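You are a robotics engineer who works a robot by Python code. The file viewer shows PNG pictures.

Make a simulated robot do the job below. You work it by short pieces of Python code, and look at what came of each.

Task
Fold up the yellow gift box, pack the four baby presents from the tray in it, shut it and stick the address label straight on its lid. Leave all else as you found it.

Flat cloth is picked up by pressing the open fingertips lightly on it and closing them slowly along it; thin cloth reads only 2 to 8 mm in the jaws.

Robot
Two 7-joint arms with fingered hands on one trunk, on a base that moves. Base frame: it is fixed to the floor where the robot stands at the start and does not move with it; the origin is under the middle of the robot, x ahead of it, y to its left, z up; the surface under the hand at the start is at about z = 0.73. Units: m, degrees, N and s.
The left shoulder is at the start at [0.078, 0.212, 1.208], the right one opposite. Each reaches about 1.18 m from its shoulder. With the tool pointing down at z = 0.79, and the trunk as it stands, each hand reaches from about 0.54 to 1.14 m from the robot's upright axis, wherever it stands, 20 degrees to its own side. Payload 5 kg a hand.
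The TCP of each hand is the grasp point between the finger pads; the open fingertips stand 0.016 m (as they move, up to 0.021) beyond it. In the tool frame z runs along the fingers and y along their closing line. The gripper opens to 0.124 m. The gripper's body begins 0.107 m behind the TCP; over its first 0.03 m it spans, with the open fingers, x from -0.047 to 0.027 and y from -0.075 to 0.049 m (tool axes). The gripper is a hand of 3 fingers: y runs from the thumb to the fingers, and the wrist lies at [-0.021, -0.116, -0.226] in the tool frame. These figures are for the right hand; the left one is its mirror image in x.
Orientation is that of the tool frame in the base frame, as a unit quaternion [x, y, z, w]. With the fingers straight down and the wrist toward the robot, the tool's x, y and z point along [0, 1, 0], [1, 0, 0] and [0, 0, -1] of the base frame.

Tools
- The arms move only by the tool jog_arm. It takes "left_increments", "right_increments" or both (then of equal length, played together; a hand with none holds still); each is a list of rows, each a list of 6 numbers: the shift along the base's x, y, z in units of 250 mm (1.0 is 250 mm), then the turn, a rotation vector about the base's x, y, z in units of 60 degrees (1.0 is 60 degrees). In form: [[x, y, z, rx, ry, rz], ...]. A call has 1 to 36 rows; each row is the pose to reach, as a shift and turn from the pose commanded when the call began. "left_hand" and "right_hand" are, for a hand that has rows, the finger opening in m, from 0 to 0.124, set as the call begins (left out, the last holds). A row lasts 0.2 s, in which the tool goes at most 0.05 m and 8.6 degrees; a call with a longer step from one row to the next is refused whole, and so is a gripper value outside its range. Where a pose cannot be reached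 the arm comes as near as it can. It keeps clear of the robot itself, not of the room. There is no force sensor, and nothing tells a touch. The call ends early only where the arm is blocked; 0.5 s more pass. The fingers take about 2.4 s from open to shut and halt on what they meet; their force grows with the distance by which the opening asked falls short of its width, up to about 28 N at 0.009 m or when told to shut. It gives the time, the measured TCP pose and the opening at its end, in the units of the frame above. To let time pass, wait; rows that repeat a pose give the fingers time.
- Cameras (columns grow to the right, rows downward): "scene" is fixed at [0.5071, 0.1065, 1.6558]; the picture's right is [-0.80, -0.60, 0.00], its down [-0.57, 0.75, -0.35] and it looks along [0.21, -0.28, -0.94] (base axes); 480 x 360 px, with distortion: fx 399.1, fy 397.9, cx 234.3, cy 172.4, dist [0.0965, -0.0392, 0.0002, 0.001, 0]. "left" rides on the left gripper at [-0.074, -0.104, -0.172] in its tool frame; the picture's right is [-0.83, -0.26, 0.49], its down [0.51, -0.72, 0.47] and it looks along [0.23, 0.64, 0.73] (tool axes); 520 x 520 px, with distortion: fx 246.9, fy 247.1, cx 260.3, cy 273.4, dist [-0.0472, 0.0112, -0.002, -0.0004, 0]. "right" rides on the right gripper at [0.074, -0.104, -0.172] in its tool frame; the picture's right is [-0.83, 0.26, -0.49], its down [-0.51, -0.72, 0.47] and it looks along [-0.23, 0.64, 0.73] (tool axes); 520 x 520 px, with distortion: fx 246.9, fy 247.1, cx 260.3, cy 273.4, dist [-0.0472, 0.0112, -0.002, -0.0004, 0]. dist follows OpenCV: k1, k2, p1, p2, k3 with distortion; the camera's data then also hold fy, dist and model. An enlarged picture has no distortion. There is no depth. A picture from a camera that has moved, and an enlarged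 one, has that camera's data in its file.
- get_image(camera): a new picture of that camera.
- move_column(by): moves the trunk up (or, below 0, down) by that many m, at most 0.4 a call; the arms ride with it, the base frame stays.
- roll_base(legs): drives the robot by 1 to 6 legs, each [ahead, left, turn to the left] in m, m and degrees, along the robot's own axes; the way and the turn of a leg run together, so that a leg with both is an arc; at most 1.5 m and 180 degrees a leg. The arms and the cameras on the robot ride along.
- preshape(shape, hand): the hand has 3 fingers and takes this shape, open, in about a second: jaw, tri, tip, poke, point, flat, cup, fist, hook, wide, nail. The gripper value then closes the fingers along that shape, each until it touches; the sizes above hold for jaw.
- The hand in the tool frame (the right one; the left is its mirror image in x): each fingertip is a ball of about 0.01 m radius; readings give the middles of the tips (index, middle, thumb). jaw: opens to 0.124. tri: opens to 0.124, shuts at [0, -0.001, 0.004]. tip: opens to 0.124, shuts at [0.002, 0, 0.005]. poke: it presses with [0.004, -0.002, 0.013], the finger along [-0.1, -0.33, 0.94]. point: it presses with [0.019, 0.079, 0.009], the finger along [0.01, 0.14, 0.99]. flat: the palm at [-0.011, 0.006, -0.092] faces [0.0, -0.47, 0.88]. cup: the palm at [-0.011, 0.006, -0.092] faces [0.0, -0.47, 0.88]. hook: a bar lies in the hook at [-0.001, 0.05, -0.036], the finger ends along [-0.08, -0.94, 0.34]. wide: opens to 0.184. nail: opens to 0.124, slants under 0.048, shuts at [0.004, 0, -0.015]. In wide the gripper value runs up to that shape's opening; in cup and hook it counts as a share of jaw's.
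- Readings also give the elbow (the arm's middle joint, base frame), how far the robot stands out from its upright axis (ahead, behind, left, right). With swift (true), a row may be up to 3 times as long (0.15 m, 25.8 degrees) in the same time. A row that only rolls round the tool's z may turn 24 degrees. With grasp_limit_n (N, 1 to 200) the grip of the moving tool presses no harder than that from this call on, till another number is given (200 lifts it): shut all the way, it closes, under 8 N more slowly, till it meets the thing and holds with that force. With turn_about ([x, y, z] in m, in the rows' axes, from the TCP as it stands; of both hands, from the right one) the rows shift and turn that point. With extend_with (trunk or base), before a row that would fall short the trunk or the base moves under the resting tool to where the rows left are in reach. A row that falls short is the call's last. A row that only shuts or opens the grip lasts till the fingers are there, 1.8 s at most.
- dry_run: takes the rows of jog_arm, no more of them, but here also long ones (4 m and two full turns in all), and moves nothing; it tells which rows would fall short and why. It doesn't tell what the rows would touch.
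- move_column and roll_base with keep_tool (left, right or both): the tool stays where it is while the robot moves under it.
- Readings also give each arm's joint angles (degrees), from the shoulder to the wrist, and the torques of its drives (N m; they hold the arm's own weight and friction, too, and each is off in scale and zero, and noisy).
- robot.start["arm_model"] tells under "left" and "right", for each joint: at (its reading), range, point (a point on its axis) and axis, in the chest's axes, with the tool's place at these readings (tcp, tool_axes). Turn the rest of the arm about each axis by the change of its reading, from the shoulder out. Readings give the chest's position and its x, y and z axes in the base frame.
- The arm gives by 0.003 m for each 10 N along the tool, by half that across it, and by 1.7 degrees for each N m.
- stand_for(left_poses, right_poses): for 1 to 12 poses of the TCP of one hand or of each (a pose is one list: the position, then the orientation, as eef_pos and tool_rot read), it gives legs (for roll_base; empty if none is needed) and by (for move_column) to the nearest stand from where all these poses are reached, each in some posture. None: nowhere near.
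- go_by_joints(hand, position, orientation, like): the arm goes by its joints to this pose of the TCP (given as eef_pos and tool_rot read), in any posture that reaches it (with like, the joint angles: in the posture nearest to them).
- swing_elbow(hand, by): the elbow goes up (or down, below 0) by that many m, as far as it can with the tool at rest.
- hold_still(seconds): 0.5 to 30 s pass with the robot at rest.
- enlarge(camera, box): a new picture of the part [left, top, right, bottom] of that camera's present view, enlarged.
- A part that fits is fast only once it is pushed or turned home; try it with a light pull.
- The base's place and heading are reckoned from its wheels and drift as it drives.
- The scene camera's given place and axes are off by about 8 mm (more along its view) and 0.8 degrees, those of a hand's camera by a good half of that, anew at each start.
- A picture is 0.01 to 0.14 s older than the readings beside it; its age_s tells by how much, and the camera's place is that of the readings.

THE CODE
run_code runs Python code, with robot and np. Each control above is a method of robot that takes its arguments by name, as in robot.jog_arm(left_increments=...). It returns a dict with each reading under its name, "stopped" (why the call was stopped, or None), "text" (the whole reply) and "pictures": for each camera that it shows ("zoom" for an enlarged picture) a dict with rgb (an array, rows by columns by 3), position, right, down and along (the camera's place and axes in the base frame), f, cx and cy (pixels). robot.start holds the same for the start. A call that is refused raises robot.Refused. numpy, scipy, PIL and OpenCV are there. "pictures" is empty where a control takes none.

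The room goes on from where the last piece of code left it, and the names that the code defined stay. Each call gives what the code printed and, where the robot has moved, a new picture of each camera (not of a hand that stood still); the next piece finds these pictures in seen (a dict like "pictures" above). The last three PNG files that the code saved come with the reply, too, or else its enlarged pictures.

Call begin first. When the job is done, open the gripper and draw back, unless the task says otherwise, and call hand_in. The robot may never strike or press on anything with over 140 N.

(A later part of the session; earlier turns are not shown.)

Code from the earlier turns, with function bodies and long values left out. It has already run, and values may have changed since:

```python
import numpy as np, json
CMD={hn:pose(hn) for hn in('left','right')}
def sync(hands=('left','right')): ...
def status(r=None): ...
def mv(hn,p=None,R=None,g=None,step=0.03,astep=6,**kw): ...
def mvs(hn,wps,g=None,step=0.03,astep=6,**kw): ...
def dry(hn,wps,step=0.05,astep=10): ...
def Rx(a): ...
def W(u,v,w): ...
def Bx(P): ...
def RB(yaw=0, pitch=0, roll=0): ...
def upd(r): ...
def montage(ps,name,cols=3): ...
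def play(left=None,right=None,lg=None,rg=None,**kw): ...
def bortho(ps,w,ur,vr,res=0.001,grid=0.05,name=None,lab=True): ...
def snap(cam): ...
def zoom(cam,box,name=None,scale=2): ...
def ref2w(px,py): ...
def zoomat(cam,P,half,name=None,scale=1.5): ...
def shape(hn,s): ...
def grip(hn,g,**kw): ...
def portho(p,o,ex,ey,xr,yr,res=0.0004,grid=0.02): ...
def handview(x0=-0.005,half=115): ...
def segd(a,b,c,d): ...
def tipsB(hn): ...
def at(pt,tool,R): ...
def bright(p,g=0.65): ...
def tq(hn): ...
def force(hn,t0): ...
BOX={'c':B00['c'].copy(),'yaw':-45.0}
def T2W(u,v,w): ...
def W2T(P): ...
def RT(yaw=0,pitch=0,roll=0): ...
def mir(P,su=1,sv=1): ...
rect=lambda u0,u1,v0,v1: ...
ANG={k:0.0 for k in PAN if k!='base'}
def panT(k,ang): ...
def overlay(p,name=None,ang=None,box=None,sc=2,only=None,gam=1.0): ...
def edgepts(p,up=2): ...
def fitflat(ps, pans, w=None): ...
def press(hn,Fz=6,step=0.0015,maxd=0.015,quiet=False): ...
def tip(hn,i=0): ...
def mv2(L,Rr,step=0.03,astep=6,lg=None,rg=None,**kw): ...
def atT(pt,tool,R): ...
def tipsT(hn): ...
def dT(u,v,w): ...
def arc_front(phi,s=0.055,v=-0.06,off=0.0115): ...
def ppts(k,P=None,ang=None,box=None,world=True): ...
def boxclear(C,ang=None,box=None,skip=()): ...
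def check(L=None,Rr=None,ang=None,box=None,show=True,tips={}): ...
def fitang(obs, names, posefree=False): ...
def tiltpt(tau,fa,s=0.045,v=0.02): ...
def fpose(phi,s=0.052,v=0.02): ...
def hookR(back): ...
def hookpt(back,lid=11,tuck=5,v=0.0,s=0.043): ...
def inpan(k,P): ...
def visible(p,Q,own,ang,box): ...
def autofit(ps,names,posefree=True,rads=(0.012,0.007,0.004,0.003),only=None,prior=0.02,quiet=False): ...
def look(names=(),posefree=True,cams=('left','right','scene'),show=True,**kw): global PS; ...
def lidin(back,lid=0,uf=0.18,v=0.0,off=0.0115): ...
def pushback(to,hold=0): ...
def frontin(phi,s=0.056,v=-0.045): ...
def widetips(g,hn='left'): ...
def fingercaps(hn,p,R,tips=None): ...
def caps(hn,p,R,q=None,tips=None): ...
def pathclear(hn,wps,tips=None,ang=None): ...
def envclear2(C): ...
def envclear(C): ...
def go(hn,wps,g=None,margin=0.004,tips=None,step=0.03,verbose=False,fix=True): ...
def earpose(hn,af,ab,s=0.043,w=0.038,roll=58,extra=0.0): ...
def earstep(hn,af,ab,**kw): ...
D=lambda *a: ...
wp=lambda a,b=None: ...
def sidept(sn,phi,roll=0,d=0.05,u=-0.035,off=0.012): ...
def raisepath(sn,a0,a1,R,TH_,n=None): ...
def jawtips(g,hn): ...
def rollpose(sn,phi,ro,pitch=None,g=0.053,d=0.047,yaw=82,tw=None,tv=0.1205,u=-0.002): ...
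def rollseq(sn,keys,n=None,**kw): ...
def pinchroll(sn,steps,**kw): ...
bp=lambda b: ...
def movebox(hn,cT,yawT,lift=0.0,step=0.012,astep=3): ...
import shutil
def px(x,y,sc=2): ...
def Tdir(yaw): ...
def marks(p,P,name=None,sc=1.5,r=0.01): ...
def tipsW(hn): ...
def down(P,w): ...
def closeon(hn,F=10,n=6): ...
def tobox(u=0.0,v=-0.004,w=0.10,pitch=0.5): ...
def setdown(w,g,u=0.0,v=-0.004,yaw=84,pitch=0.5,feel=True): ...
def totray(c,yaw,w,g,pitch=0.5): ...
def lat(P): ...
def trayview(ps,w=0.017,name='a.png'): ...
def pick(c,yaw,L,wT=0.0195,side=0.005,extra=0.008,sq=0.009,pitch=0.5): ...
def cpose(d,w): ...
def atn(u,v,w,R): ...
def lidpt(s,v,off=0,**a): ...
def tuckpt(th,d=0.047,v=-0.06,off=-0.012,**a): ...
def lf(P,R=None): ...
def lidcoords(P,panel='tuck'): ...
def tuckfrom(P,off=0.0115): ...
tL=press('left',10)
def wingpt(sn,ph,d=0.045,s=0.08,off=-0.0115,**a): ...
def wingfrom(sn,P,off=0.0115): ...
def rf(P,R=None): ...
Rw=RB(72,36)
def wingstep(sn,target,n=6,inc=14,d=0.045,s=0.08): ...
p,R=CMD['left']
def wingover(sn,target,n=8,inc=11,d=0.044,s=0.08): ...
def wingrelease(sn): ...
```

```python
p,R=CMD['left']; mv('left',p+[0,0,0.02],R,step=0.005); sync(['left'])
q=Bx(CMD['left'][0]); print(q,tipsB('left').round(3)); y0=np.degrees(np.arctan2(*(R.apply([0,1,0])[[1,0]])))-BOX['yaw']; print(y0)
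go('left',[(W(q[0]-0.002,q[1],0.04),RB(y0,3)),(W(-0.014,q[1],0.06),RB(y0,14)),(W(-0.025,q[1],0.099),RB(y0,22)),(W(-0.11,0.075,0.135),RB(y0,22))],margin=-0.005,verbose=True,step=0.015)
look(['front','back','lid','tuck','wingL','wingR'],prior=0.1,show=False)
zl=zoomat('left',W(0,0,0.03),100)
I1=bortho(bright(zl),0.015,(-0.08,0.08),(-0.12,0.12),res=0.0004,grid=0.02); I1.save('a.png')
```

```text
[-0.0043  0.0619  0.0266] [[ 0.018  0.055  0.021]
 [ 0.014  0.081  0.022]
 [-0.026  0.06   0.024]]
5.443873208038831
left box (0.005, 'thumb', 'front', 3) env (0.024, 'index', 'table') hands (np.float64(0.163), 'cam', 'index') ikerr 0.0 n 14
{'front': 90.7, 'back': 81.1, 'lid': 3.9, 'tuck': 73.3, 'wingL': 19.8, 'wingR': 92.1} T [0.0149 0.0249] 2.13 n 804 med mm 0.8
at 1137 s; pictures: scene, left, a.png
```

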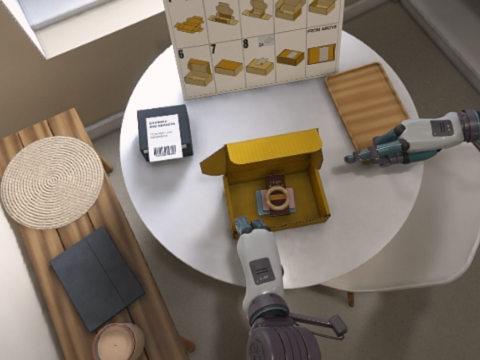

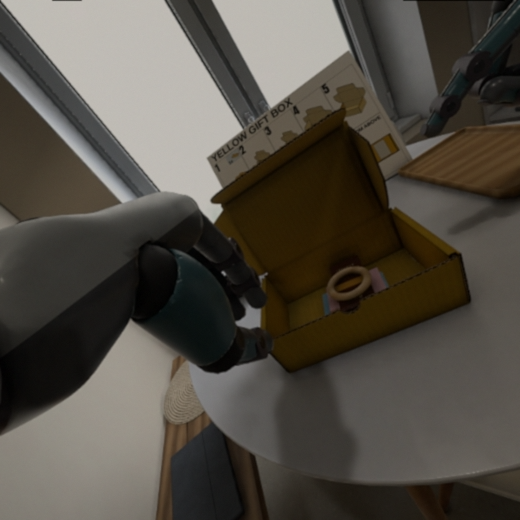

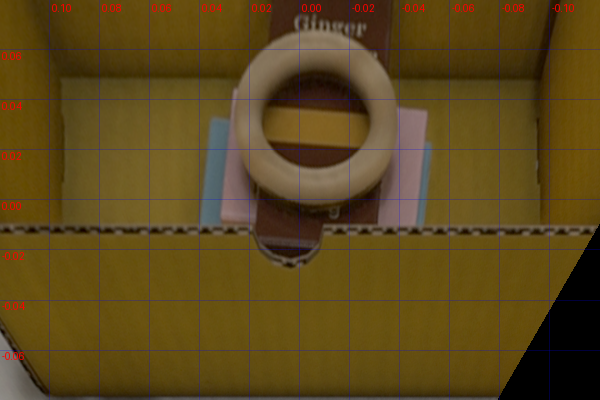

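```python
go('left',[(W(-0.15,0.17,0.20),RB(-25,25))],verbose=True)
shape('left','point'); sync(['left']); PL=np.array([-0.019,0.078,0.0])
go('right',[(W(-0.12,-0.22,0.16),RB(40,25))],verbose=True)
shape('right','jaw'); sync(['right']); grip('right',0.02)
HR=[(W(-0.12,-0.075,0.135),RB(5,22,-10)),(W(-0.025,-0.069,0.099),RB(5,22,-10)),(W(-0.012,-0.069,0.06),RB(5,13,-10)),(W(-0.003,-0.069,0.04),RB(5,3,-10)),(W(-0.001,-0.069,0.023),RB(5,0,-10))]
print(pathclear('right',HR))
for p,R in HR[1:]: check(Rr=(p,R))
Rw=RB(-65,36)
for ph in (0,45,90,135):
    P,b=wingpt('L',ph); print(ph,Bx(P).round(3)); check(L=lf(P,Rw),Rr=HR[-1],ang=b)
print(dry('left',[lf(wingpt('L',0)[0],Rw),lf(wingpt('L',90)[0],Rw),lf(wingpt('L',135,lid=-8)[0],Rw)]))
```

```text
left box (0.066, 'middle', 'sideL', 0) env (0.041, 'fore', 'wall') hands (np.float64(0.232), 'index', 'index') ikerr 0.0 n 9
point [[-0.0186, 0.0811, -0.0015], [0.0133, -0.0088, -0.0672], [-0.0228, 0.0387, -0.0322]] 0.0 None
right box (0.047, 'index', 'wingR', 0) env (0.091, 'wrist', 'chair') hands (np.float64(0.26), 'index', 'index') ikerr 0.0002 n 11
jaw [[0.009, 0.0715, 0.0029], [-0.0158, 0.0668, 0.0046], [0.0024, -0.0678, 0.0043]] 0.1158 None
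gap 0.0201 [[0.0082, 0.0201, 0.0054], [-0.0146, 0.0185, 0.0046], [0.0003, -0.0212, 0.0041]]
((0.002, 'index', 'base', 23), (0.004, 'index', 'table'), (np.float64(0.071), 'cam', 'index'), np.float64(0.0001599698519010316), 24)
  left env 0.042 fore/wall box [(0.154, 'index0', 'tuck'), (0.177, 'middle0', 'tuck')]
  right q=[71, 4, -58, 97, -20, -96, 54] elbz=0.85 env 0.013 fore/chair box [(0.015, 'middle0', 'wingR'), (0.04, 'palm', 'tuck')] | hands 0.110 ('thumb', 'cam')
  left env 0.042 fore/wall box [(0.154, 'index0', 'tuck'), (0.177, 'middle0', 'tuck')]
  right q=[73, 3, -56, 91, -12, -96, 55] elbz=0.85 env 0.011 fore/chair box [(0.011, 'middle0', 'wingR'), (0.018, 'thumb0', 'front')] | hands 0.096 ('index', 'cam')
  left env 0.042 fore/wall box [(0.154, 'index0', 'tuck'), (0.177, 'middle0', 'tuck')]
  right q=[76, 1, -54, 84, -3, -98, 54] elbz=0.87 env 0.019 fore/chair box [(0.011, 'middle0', 'wingR'), (0.011, 'thumb0', 'front')] | hands 0.072 ('index', 'cam')
  left env 0.042 fore/wall box [(0.154, 'index0', 'tuck'), (0.177, 'middle0', 'tuck')]
  right q=[76, 1, -54, 82, 0, -98, 54] elbz=0.87 env 0.017 fore/chair box [(0.005, 'thumb0', 'front'), (0.007, 'middle0', 'back')] | hands 0.071 ('index', 'cam')
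0 [0.096 0.142 0.148]
  left q=[103, 24, -28, 5, 105, -97, -106] E=0.048 elbz=1.04 env 0.119 palm/dispenser box [(0.014, 'index0', 'wingL'), (0.041, 'middle0', 'wingL')]
  right q=[76, 1, -54, 82, 0, -98, 54] elbz=0.87 env 0.017 fore/chair box [(0.005, 'thumb0', 'front'), (0.007, 'middle0', 'back')] | hands 0.146 ('fore', 'wrist')
45 [0.061 0.137 0.151]
  left q=[95, 29, -26, 20, 107, -96, -99] E=0.016 elbz=1.08 env 0.141 palm/dispenser box [(0.023, 'index0', 'wingL'), (0.054, 'middle0', 'wingL')]
  right q=[76, 1, -54, 82, 0, -98, 54] elbz=0.87 env 0.017 fore/chair box [(0.005, 'thumb0', 'front'), (0.007, 'middle0', 'back')] | hands 0.146 ('index', 'palm')
90 [0.04  0.109 0.153]
  left q=[89, 31, -26, 32, 111, -93, -93] elbz=1.00 env 0.156 palm/dispenser box [(0.033, 'index0', 'wingL'), (0.063, 'middle0', 'wingL')]
  right q=[76, 1, -54, 82, 0, -98, 54] elbz=0.87 env 0.017 fore/chair box [(0.005, 'thumb0', 'front'), (0.007, 'middle0', 'back')] | hands 0.116 ('index', 'palm')
135 [0.045 0.074 0.152]
  left q=[85, 31, -26, 41, 112, -89, -89] elbz=0.98 env 0.147 wrist/table box [(0.011, 'index0', 'tuck'), (0.041, 'middle0', 'wingL')]
  right q=[76, 1, -54, 82, 0, -98, 54] elbz=0.87 env 0.017 fore/chair box [(0.005, 'thumb0', 'front'), (0.007, 'middle0', 'back')] | hands 0.081 ('index', 'palm')
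left hand would fall short: row 6, 7 (row 6: the arm is stretched; short by 0.028 m and 4.0 degrees; another posture of the arm reaches the last pose; with extend_with the robot looks for a place from which the rows are in reach)
left fingertips at the last pose, as now bent (base frame): [[0.703, -0.147, 0.889], [0.768, -0.052, 0.896], [0.715, -0.096, 0.892]]
at 1147 s; pictures: scene, right, left
```

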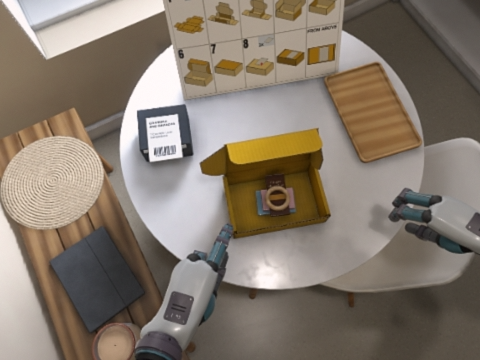

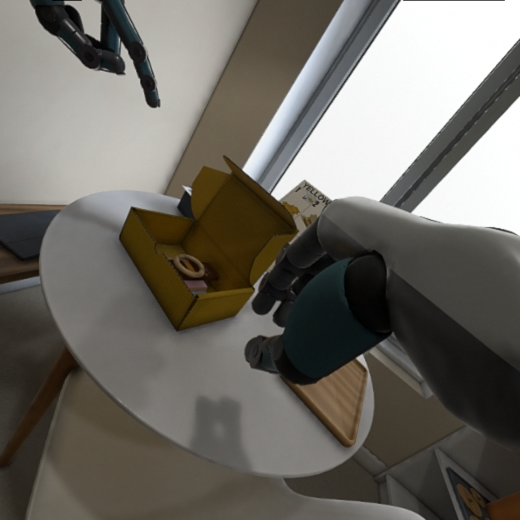

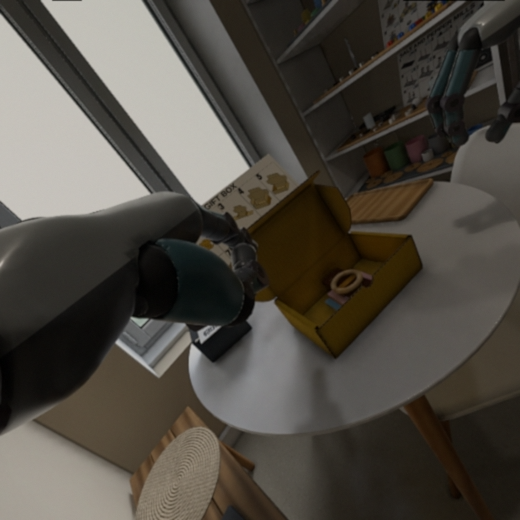

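```python
r=upd(robot.swing_elbow(hand='right',by=0.22)); print(r['stopped'],r['right_elbow']); sync(['right'])
look(['front','back','lid'],prior=0.1,show=False)
grip('right',0.03)
go('right',[(W(-0.085,-0.045,0.12),RB(0,3)),(W(-0.0685,-0.045,0.095),RB(0,1)),(W(-0.0685,-0.045,0.048),RB(0,1))],verbose=True,margin=0.0)
grip('right',0.0); play(right=[CMD['right']]*2)
movebox('right',(-0.005,0.0),20,lift=0.0005,step=0.008,astep=2)
grip('right',0.03)
p,R=CMD['right']; mvs('right',[(p+[0,0,0.05],R),(W(-0.12,-0.075,0.135),RB(5,22,-10))],step=0.02)
look(['front','back','lid','tuck','wingL','wingR'],prior=0.1)
HR=[(W(-0.025,-0.069,0.099),RB(5,22,-10)),(W(-0.012,-0.069,0.06),RB(5,13,-10)),(W(-0.003,-0.069,0.04),RB(5,3,-10)),(W(-0.001,-0.069,0.023),RB(5,0,-10))]
for Rw in (RB(-65,36),RB(-45,30,-20)):
  for ph in (5,90,135):
    P,b=wingpt('L',ph); print(ph,Bx(P).round(3)); check(L=lf(P,Rw),Rr=HR[-1],ang=b)
```

```text
None [-0.0961, -0.6023, 1.0818]
{'front': 91.6, 'back': 84.1, 'lid': 0.3} T [0.0168 0.0259] 2.29 n 768 med mm 0.76
gap 0.0281 [[0.0082, 0.0248, 0.0053], [-0.0169, 0.0232, 0.0046], [0.0002, -0.0262, 0.0043]]
right box (0.008, 'middle', 'front', 16) env (0.031, 'index', 'table') hands (np.float64(0.079), 'cam', 'thumb') ikerr 0.0001 n 19
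gap 0.0 [[0.0076, 0.0108, 0.0052], [-0.0144, 0.0102, 0.0052], [0.0004, -0.0065, 0.0025]]
gap 0.0302 [[0.0092, 0.0253, 0.0056], [-0.0144, 0.0245, 0.0044], [-0.0002, -0.0248, 0.0043]]
{'front': 86.7, 'back': 80.5, 'lid': 6.6, 'tuck': 71.3, 'wingL': 21.0, 'wingR': 90.5} T [-0.0047 -0.0012] 18.28 n 755 med mm 0.94
5 [0.09  0.143 0.149]
  left q=[71, 39, -18, 59, 112, -74, -79] elbz=0.93 env 0.149 fore/wall box [(0.015, 'index0', 'wingL'), (0.042, 'middle0', 'wingL')]
  right q=[102, 16, -91, 89, 34, -79, 70] elbz=1.04 env 0.101 palm/table box [(0.003, 'middle0', 'back'), (0.008, 'thumb0', 'front')] | hands 0.159 ('index', 'palm')
90 [0.037 0.109 0.151]
  left q=[62, 43, -16, 74, 113, -68, -72] elbz=0.91 env 0.161 w2/table box [(0.033, 'index0', 'wingL'), (0.063, 'middle0', 'wingL')]
  right q=[102, 16, -91, 89, 34, -79, 70] elbz=1.04 env 0.101 palm/table box [(0.003, 'middle0', 'back'), (0.008, 'thumb0', 'front')] | hands 0.115 ('index', 'palm')
135 [0.042 0.074 0.151]
  left q=[62, 41, -18, 76, 111, -65, -70] elbz=0.90 env 0.155 w2/table box [(0.012, 'index0', 'tuck'), (0.04, 'middle0', 'lid')]
  right q=[102, 16, -91, 89, 34, -79, 70] elbz=1.04 env 0.101 palm/table box [(0.003, 'middle0', 'back'), (0.008, 'thumb0', 'front')] | hands 0.081 ('index', 'palm')
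5 [0.09  0.143 0.149]
  left q=[61, 45, -18, 76, 106, -57, -42] elbz=0.92 env 0.152 fore/wall box [(0.016, 'index0', 'wingL'), (0.039, 'middle0', 'wingL')]
  right q=[102, 16, -91, 89, 34, -79, 70] elbz=1.04 env 0.101 palm/table box [(0.003, 'middle0', 'back'), (0.008, 'thumb0', 'front')] | hands 0.159 ('index', 'palm')
90 [0.037 0.109 0.151]
  left q=[53, 49, -17, 89, 105, -51, -36] elbz=0.91 env 0.128 fore/wall box [(0.035, 'index0', 'wingL'), (0.063, 'middle0', 'wingL')]
  right q=[102, 16, -91, 89, 34, -79, 70] elbz=1.04 env 0.101 palm/table box [(0.003, 'middle0', 'back'), (0.008, 'thumb0', 'front')] | hands 0.115 ('index', 'palm')
135 [0.042 0.074 0.151]
  left q=[55, 47, -19, 90, 101, -49, -33] elbz=0.91 env 0.139 fore/wall box [(0.012, 'index0', 'tuck'), (0.053, 'middle0', 'wingL')]
  right q=[102, 16, -91, 89, 34, -79, 70] elbz=1.04 env 0.101 palm/table box [(0.003, 'middle0', 'back'), (0.008, 'thumb0', 'front')] | hands 0.081 ('index', 'palm')
at 1162 s; pictures: scene, right, a.png
```

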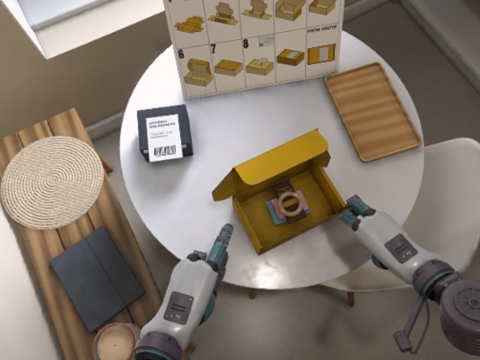

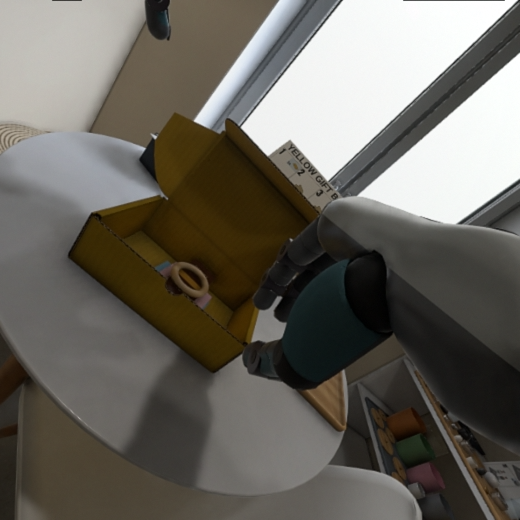

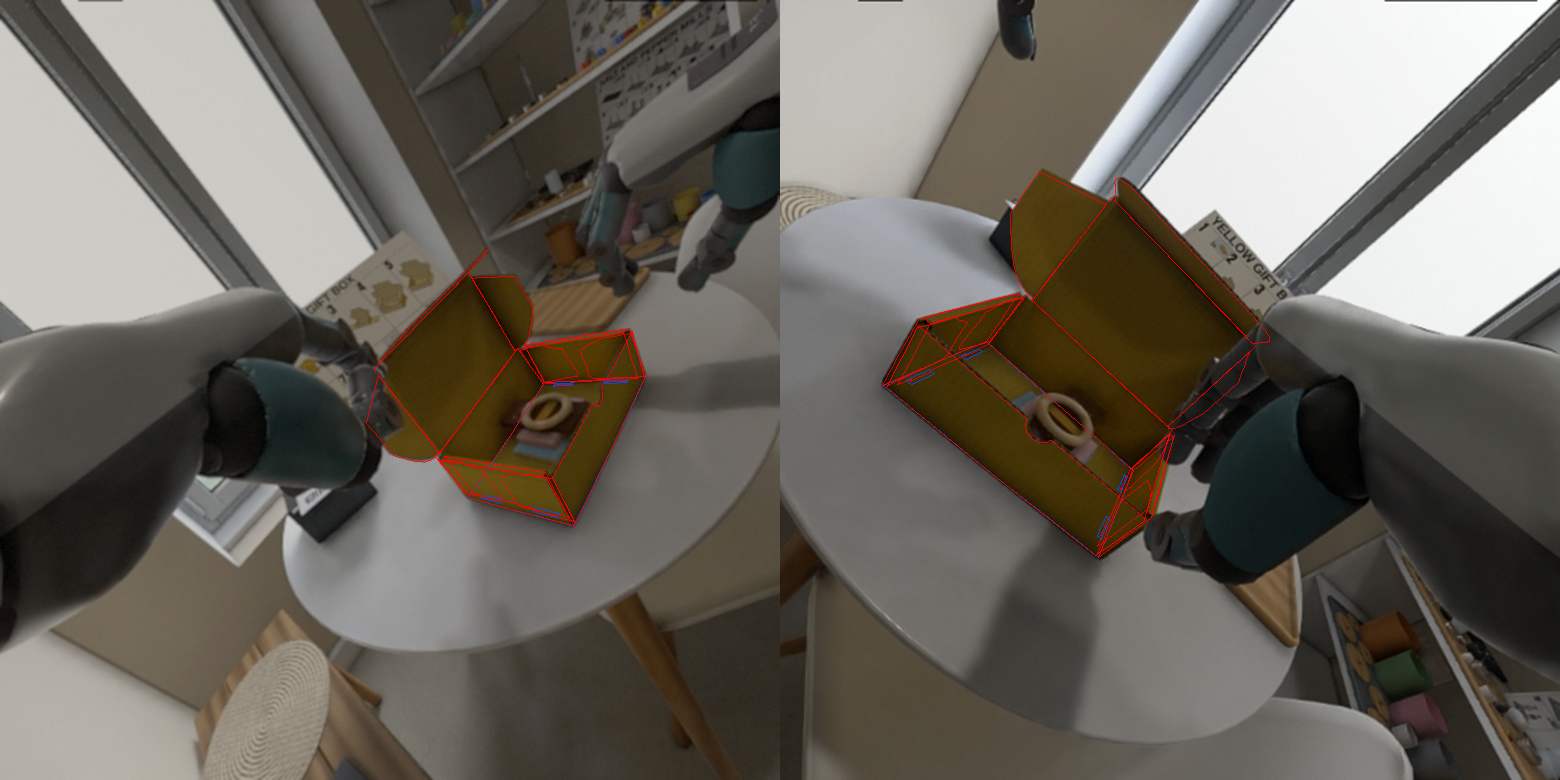

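```python
grip('right',0.02)
HR=[(W(-0.025,-0.069,0.099),RB(5,22,-10)),(W(-0.012,-0.069,0.06),RB(5,13,-10)),(W(-0.002,-0.069,0.04),RB(5,3,-10)),(W(0.0,-0.069,0.021),RB(5,0,-10))]
go('right',HR,margin=-0.003,step=0.015,verbose=True) if False else None
print(pathclear('right',HR[:3]))
go('right',HR[:3],margin=0.0,step=0.015)
zr=zoomat('right',W(0,-0.05,0.02),120); zl=zoomat('left',W(0,-0.05,0.03),70); montage([bright(zr),bright(zl)],'b.png',2)
t0=tq('right'); mv('right',*HR[3],step=0.006); print(force('right',t0),tipsB('right').round(4))
tR=press('right',10); p,R=CMD['right']; mv('right',p-[0,0,0.005],R); print(force('right',tR),tipsB('right').round(4))
look(['front','back','lid','tuck','wingL','wingR'],prior=0.1)
```

```text
gap 0.021 [[0.0087, 0.0195, 0.0045], [-0.0155, 0.0191, 0.0053], [0.0006, -0.0203, 0.0027]]
((0.007, 'middle', 'beR', 10), (0.023, 'index', 'table'), (np.float64(0.137), 'cam', 'index'), np.float64(0.00019936084892274803), 12)
[-0.1 -1.6  1.4] [[ 0.0201 -0.0606  0.016 ]
 [ 0.0218 -0.0845  0.0193]
 [-0.019  -0.0728  0.0188]]
press right [(0.018, 0.0021, 3.2), (0.0165, 0.0023, 4.5), (0.015, 0.0041, 8.5), (0.0135, 0.0053, 10.8)] tips w [0.0138 0.0164 0.0157]
[-0.7 -1.9 18.8] [[ 0.0203 -0.0608  0.0139]
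 [ 0.0233 -0.0837  0.0165]
 [-0.0175 -0.0718  0.0155]]
{'front': 86.0, 'back': 82.8, 'lid': 3.6, 'tuck': 73.8, 'wingL': 20.8, 'wingR': 93.4} T [-0.0023 -0.0022] 17.78 n 537 med mm 0.75
at 1172 s; pictures: scene, right, b.png, a.png
```

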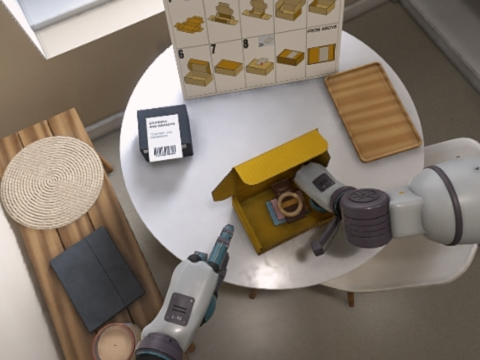

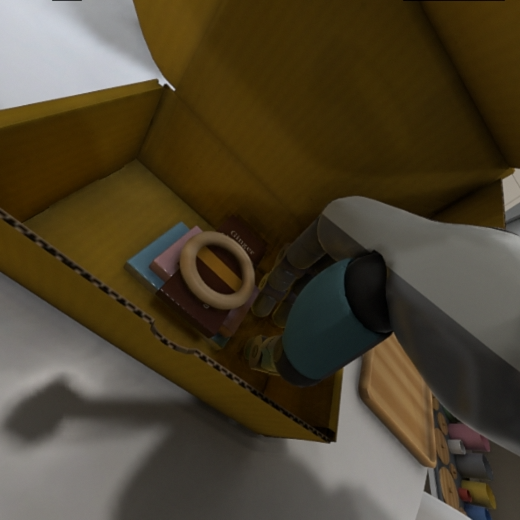

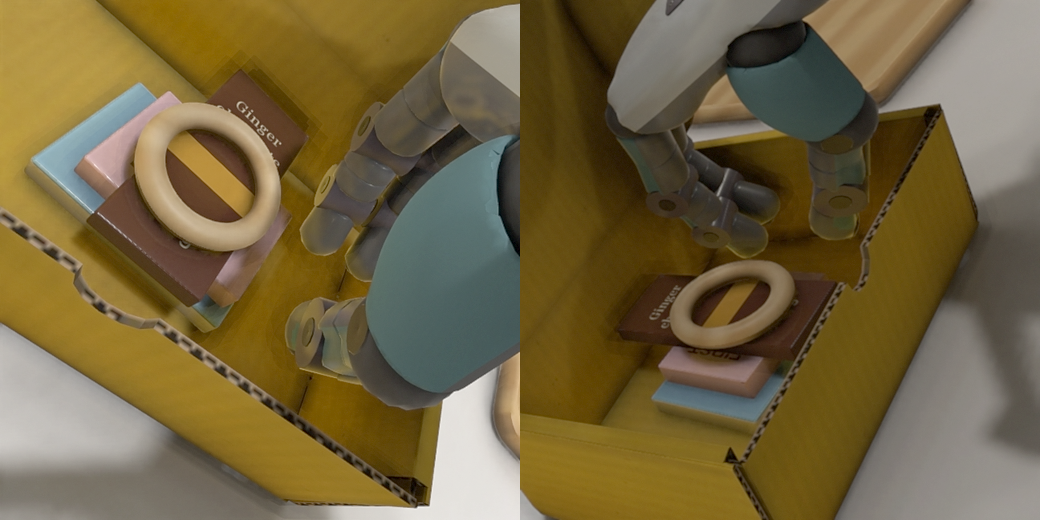

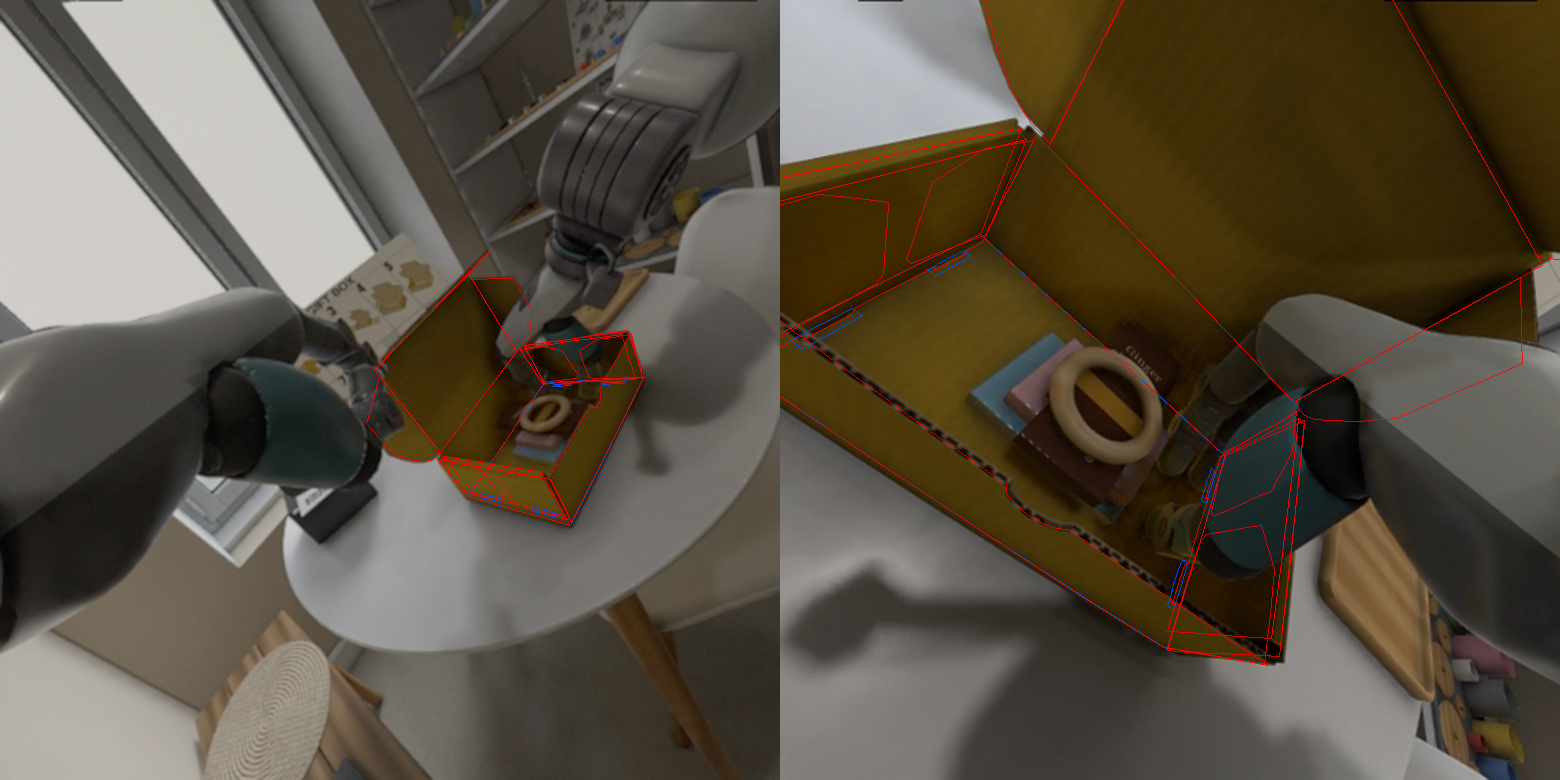

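```python
Rw=RB(-68,36); PL=tip('left',0); print(PL)
go('left',[lf(W(0.0,0.22,0.20),RB(-50,30)),lf(W(0.10,0.205,0.175),Rw),lf(wingpt('L',0)[0],Rw)],verbose=True)
status()
play(left=[lf(wingpt('L',ph)[0],Rw) for ph in np.arange(7,64,7)])
ANG['wingL']=45; ANG['lid']+=6; ANG['back']+=4
look(['back','lid','wingL'],prior=0.1,show=False); print(wingfrom('L',tipsW('left')[0]),force('right',tR))
wingstep('L',98,n=8,inc=16)
look([],posefree=False)
```

```text
[-0.0195  0.078  -0.0005]
left box (0.015, 'index', 'wingL', 19) env (0.047, 'fore', 'wall') hands (np.float64(0.143), 'index', 'cam') ikerr 0.0001 n 20
left [ 0.7501 -0.0207  0.8322] err [ 0.0026 -0.0014 -0.0016] aerr [-0.3 -0.   0.3] gap 0.0 q [75.7, 36.5, -18.3, 51.0, 110.5, -78.8, -82.4] elb [0.3644 0.3205 0.942 ] wallgap 0.367
right [ 0.5443 -0.2242  0.751 ] err [ 0.001  -0.0002  0.011 ] aerr [ 0.1 -1.4  0.1] gap 0.019 q [101.8, 16.3, -92.1, 88.7, 32.8, -77.5, 71.4] elb [ 0.1116 -0.4532  1.0436] wallgap 1.174
t 1176.1 stopped None
{'back': 90.7, 'lid': 5.4, 'wingL': 29.6} T [-0.0038 -0.0029] 18.22 n 559 med mm 0.81
(31.1, 0.032, 0.0786) [-3.7 -3.5 19.6]
{'back': 90.7, 'lid': 13.2, 'wingL': 29.8} T [-0.0026 -0.0025] 18.71 n 556 med mm 0.74
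   finger (36.0, 0.0349, 0.0807)
{'back': 90.2, 'lid': 17.4, 'wingL': 39.7} T [-0.0044 -0.0026] 19.34 n 565 med mm 0.69
   finger (41.1, 0.039, 0.0768)
{'back': 90.9, 'lid': 17.3, 'wingL': 44.0} T [-0.0065 -0.0042] 22.0 n 567 med mm 0.74
   finger (43.8, 0.0389, 0.0736)
{'back': 91.4, 'lid': 16.7, 'wingL': 49.3} T [-0.0089 -0.0065] 25.07 n 588 med mm 0.68
   finger (45.5, 0.0399, 0.0759)
{'back': 92.6, 'lid': 11.0, 'wingL': 67.9} T [-0.0097 -0.0069] 25.64 n 601 med mm 0.75
   finger (62.7, 0.0505, 0.0683)
{'back': 93.0, 'lid': 7.2, 'wingL': 86.0} T [-0.009  -0.0075] 25.39 n 581 med mm 1.07
   finger (79.2, 0.0467, 0.0715)
{'back': 92.0, 'lid': 6.1, 'wingL': 101.6} T [-0.0091 -0.0065] 25.64 n 576 med mm 0.84
   finger (95.5, 0.0468, 0.0734)
{'back': 92.9, 'lid': 2.4, 'wingL': 111.8} T [-0.0087 -0.0071] 25.47 n 574 med mm 0.97
   finger (100.4, 0.0482, 0.0744)
at 1187 s; pictures: scene, left, a.png
```

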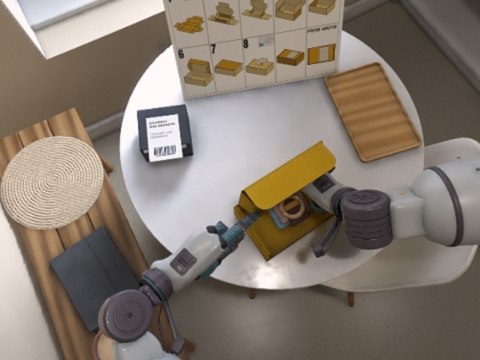

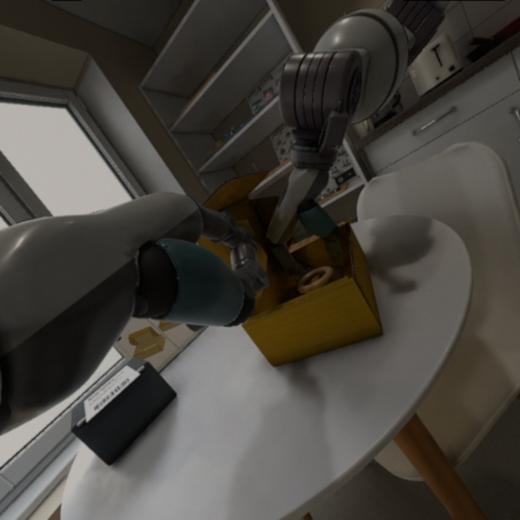

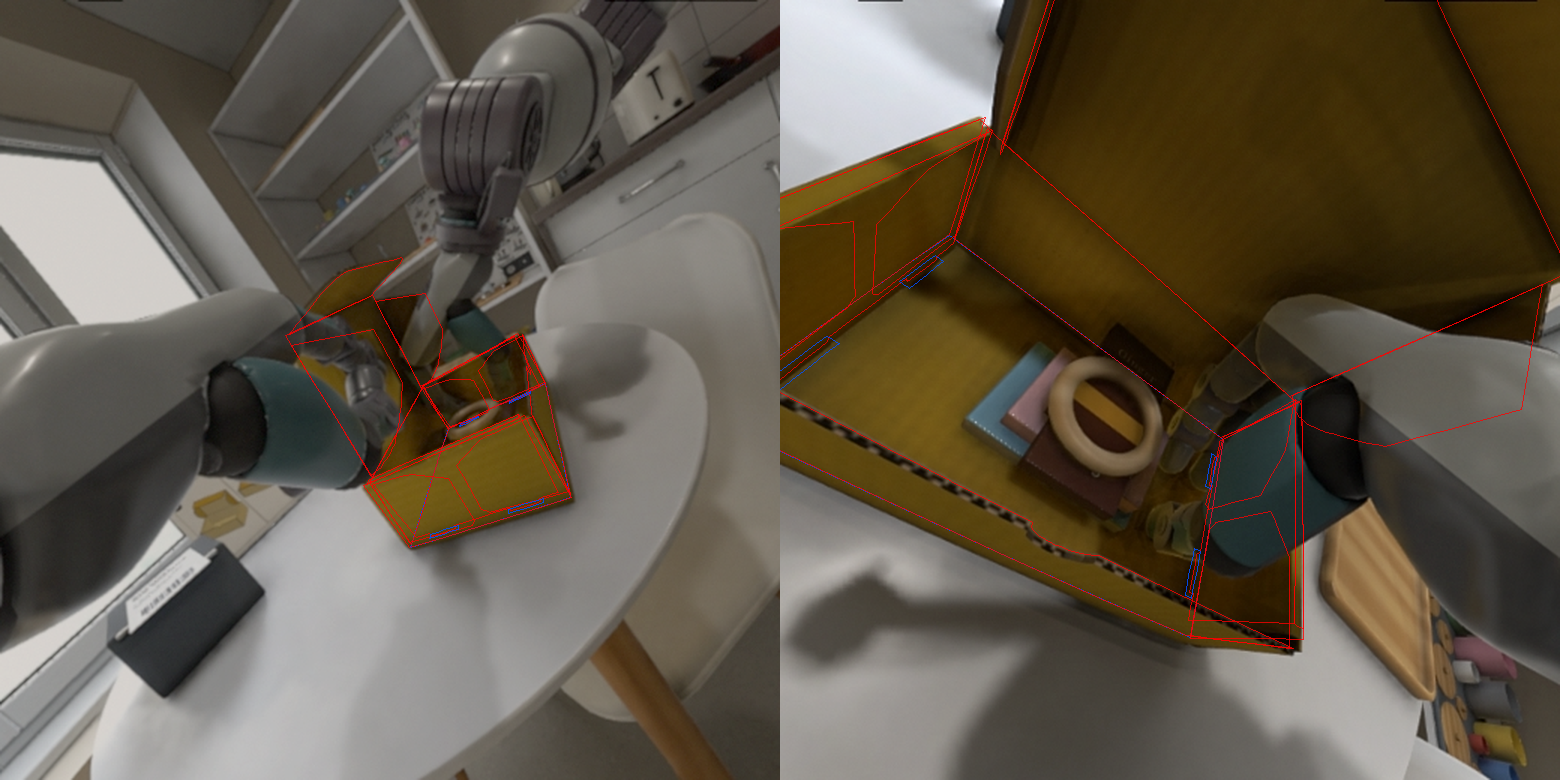

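```python
def wingover2(sn,target,n=8,inc=11,d=0.044,s=0.078):
    hn='left' if sn=='L' else 'right'; f=lf if sn=='L' else rf
    for k in range(n):
        w=wingfrom(sn,tipsW(hn)[0]); a0=ANG['wing'+sn]; dd=min(d,w[1]) if w[1]<0.052 else d-0.003
        mv(hn,*f(wingpt(sn,w[0]+inc,d=dd,s=s)[0],Rw),step=0.006)
        ANG['wing'+sn]=a0+5; ANG['lid']-=2
        look(['back','lid','wing'+sn],prior=0.15,show=False); w=wingfrom(sn,tipsW(hn)[0]); print('   finger',w)
        if (ANG['wing'+sn]+w[0])/2>=target or w[1]>0.056 or ANG['back']<76: break
wingover2('L',130)
look([],posefree=False); shutil.copy('a.png','b.png')
wingrelease('L')
```

```text
{'back': 90.1, 'lid': 5.4, 'wingL': 120.3} T [-0.0092 -0.0074] 26.01 n 580 med mm 0.83
   finger (111.5, 0.0429, 0.0736)
{'back': 91.2, 'lid': 2.9, 'wingL': 129.7} T [-0.0092 -0.0073] 25.97 n 555 med mm 0.85
   finger (121.2, 0.0412, 0.0726)
{'back': 93.3, 'lid': -2.2, 'wingL': 139.1} T [-0.0091 -0.0064] 25.67 n 548 med mm 0.89
   finger (130.6, 0.0418, 0.0721)
{'back': 93.2, 'lid': -2.0, 'wingL': 90.5} T [-0.0083 -0.0073] 25.7 n 595 med mm 1.0
{'front': 86.7, 'back': 91.5, 'lid': 0.7, 'tuck': 71.8, 'wingL': 90.5, 'wingR': 83.7} T [-0.0088 -0.0072] 25.64 n 585 med mm 0.84
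at 1193 s; pictures: scene, left, b.png, a.png
```

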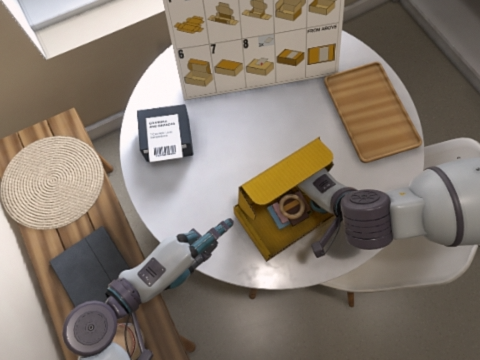

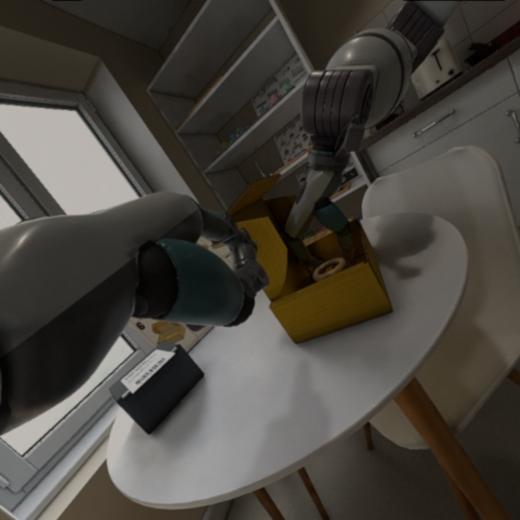

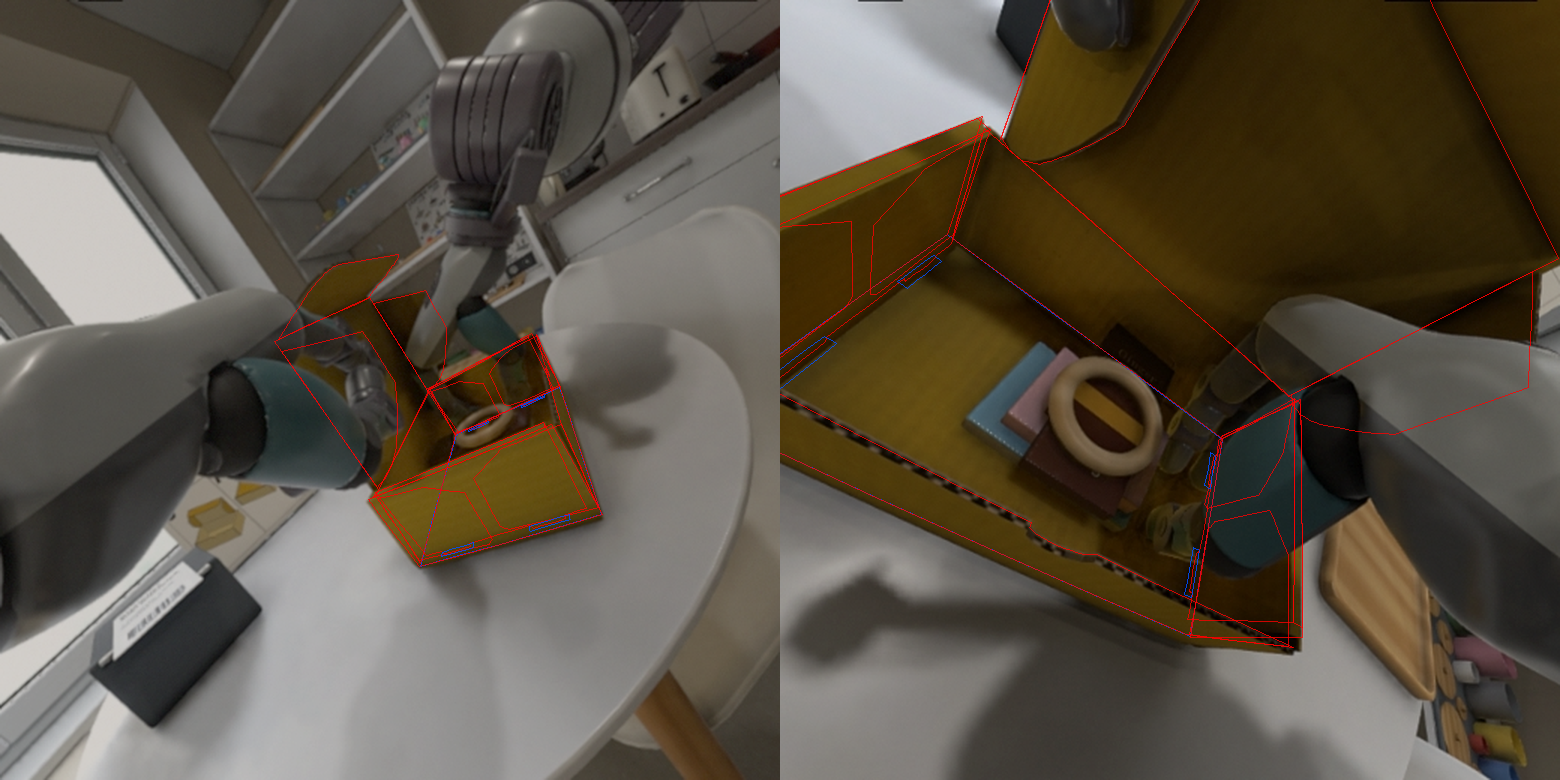

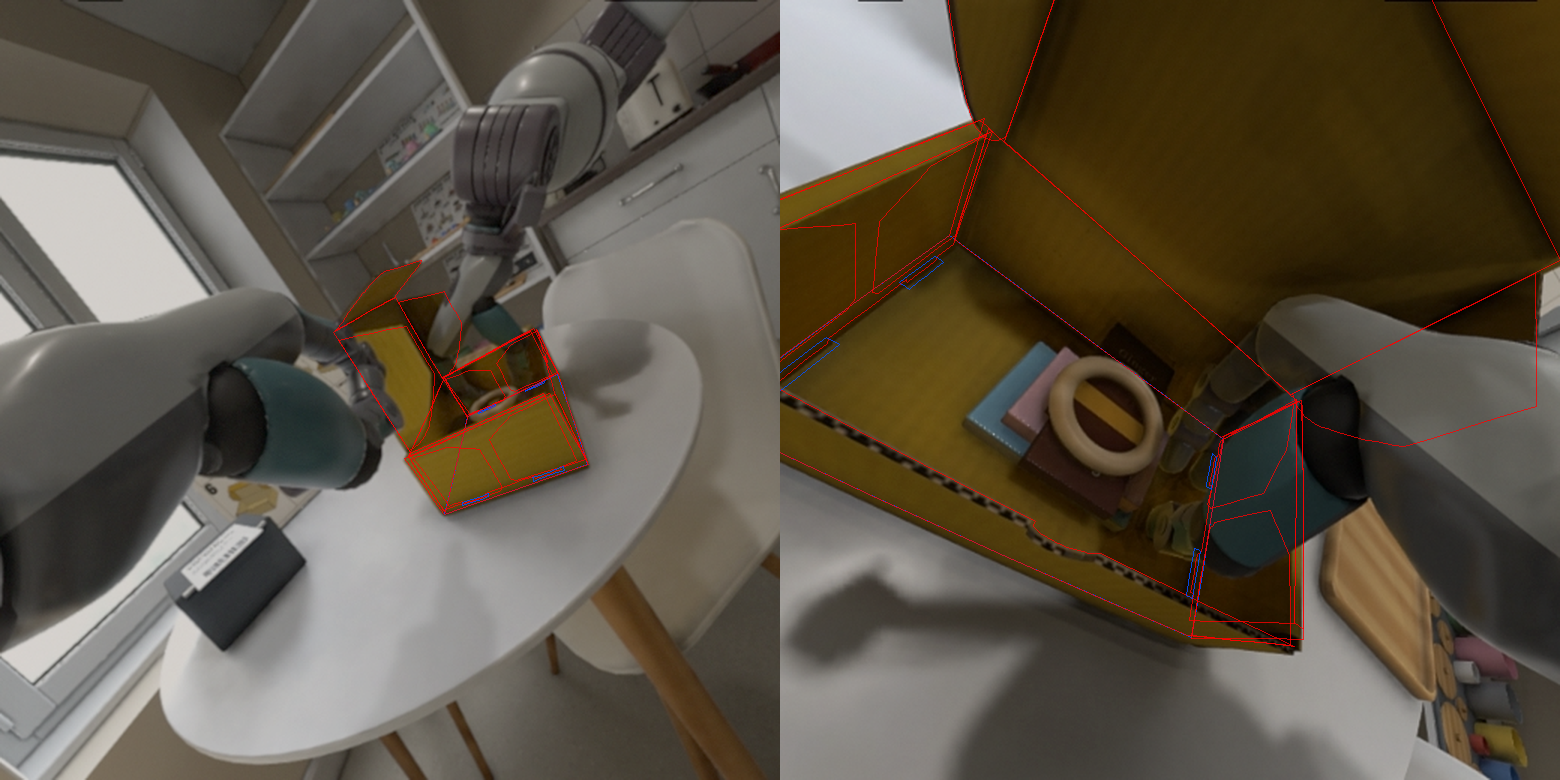

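```python
mv('left',*lf(wingpt('L',78,s=0.076)[0],Rw),step=0.01)
play(left=[lf(wingpt('L',ph,d=0.043,s=0.076)[0],Rw) for ph in np.arange(85,128,7)])
ANG['wingL']=128; ANG['lid']-=2
look(['back','lid','wingL'],prior=0.15,show=False); print(wingfrom('L',tipsW('left')[0]))
for k in range(6):
    w=wingfrom('L',tipsW('left')[0])
    if (ANG['wingL']+w[0])/2>=138.5 or w[1]>0.055: break
    mv('left',*lf(wingpt('L',w[0]+min(10,4+138.5-(ANG['wingL']+w[0])/2),d=min(0.044,w[1]),s=0.076)[0],Rw),step=0.006)
    ANG['wingL']+=4; ANG['lid']-=2
    look(['back','lid','wingL'],prior=0.15,show=False); print(wingfrom('L',tipsW('left')[0]))
wingrelease('L')
```

```text
{'back': 89.9, 'lid': 2.7, 'wingL': 134.7} T [-0.0095 -0.0073] 25.73 n 548 med mm 0.83
(128.0, 0.0425, 0.0725)
{'back': 88.7, 'lid': 2.0, 'wingL': 142.2} T [-0.0089 -0.0068] 25.46 n 534 med mm 0.79
(133.0, 0.0471, 0.0724)
{'back': 85.0, 'lid': 4.4, 'wingL': 141.6} T [-0.0097 -0.0061] 25.0 n 558 med mm 1.02
(134.5, 0.0483, 0.073)
{'back': 83.4, 'lid': 2.8, 'wingL': 143.1} T [-0.0084 -0.0047] 25.13 n 563 med mm 0.89
(135.4, 0.0504, 0.0715)
{'back': 83.8, 'lid': 4.3, 'wingL': 103.5} T [-0.0093 -0.0061] 25.25 n 631 med mm 0.99
{'front': 89.0, 'back': 85.0, 'lid': 1.6, 'tuck': 73.9, 'wingL': 104.0, 'wingR': 94.4} T [-0.0105 -0.0063] 25.09 n 638 med mm 0.74
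at 1202 s; pictures: scene, left, a.png
```

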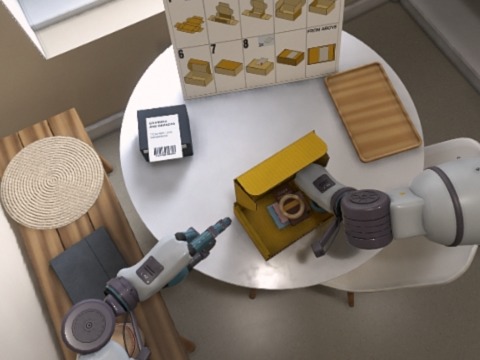

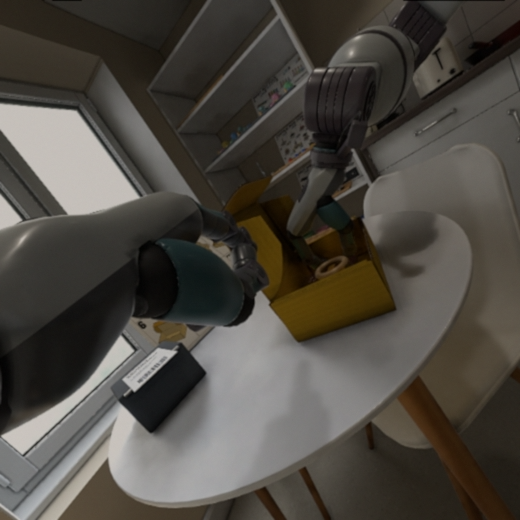

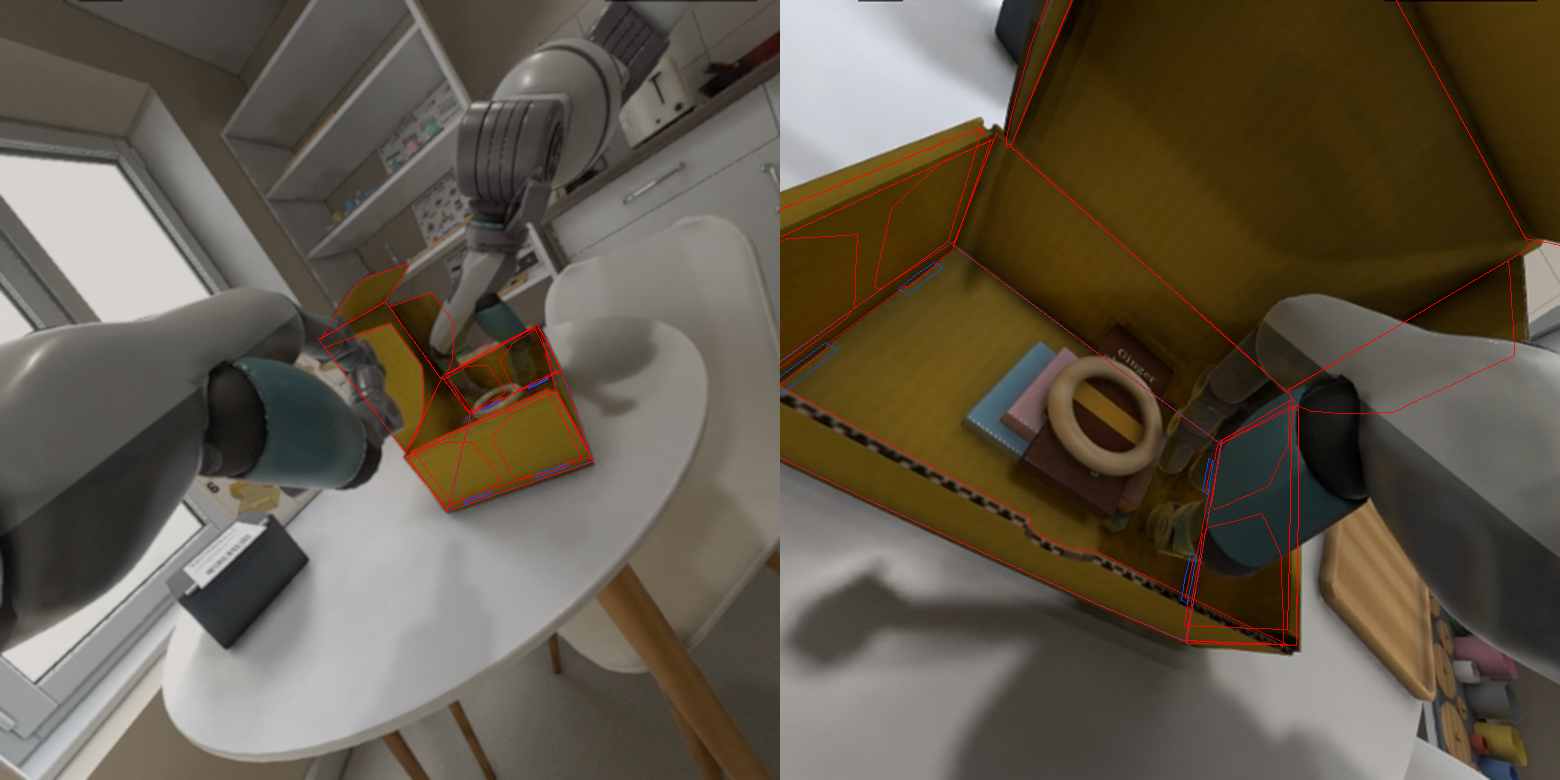

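```python
p,R=CMD['right']; mv('right',p+[0,0,0.02],R,step=0.005); sync(['right'])
q=Bx(CMD['right'][0]); y0=np.degrees(np.arctan2(*(R.apply([0,1,0])[[1,0]])))-BOX['yaw']; print(q,tipsB('right').round(3),y0)
go('right',[(W(q[0]-0.002,q[1],0.042),RB(0,3,-10)),(W(-0.013,q[1]+0.002,0.062),RB(3,13,-10)),(W(-0.026,q[1]+0.005,0.10),RB(5,22,-10)),(W(-0.13,-0.075,0.14),RB(5,22,-10))],margin=-0.004,verbose=True,step=0.015)
go('left',[lf(W(-0.06,0.16,0.19),RB(-35,25))],verbose=True)
look(['front','back','lid','tuck','wingL','wingR'],prior=0.1)
zs=zoomat('scene',W(0,0,0.1),75,'b.png',2)
```

```text
[ 0.0008 -0.0664  0.029 ] [[ 0.023 -0.058  0.022]
 [ 0.02  -0.084  0.027]
 [-0.02  -0.066  0.025]] -1.813962171297014
right box (0.006, 'middle0', 'lid', 0) env (0.024, 'index', 'table') hands (np.float64(0.156), 'cam', 'index') ikerr 0.0002 n 15
left box (0.056, 'index', 'wingL', 0) env (0.022, 'fore', 'wall') hands (np.float64(0.194), 'index', 'index0') ikerr 0.0001 n 10
{'front': 88.3, 'back': 82.0, 'lid': 6.7, 'tuck': 70.3, 'wingL': 105.0, 'wingR': 91.5} T [-0.0089 -0.0044] 25.54 n 749 med mm 0.88
at 1210 s; pictures: scene, right, left, a.png, b.png
```

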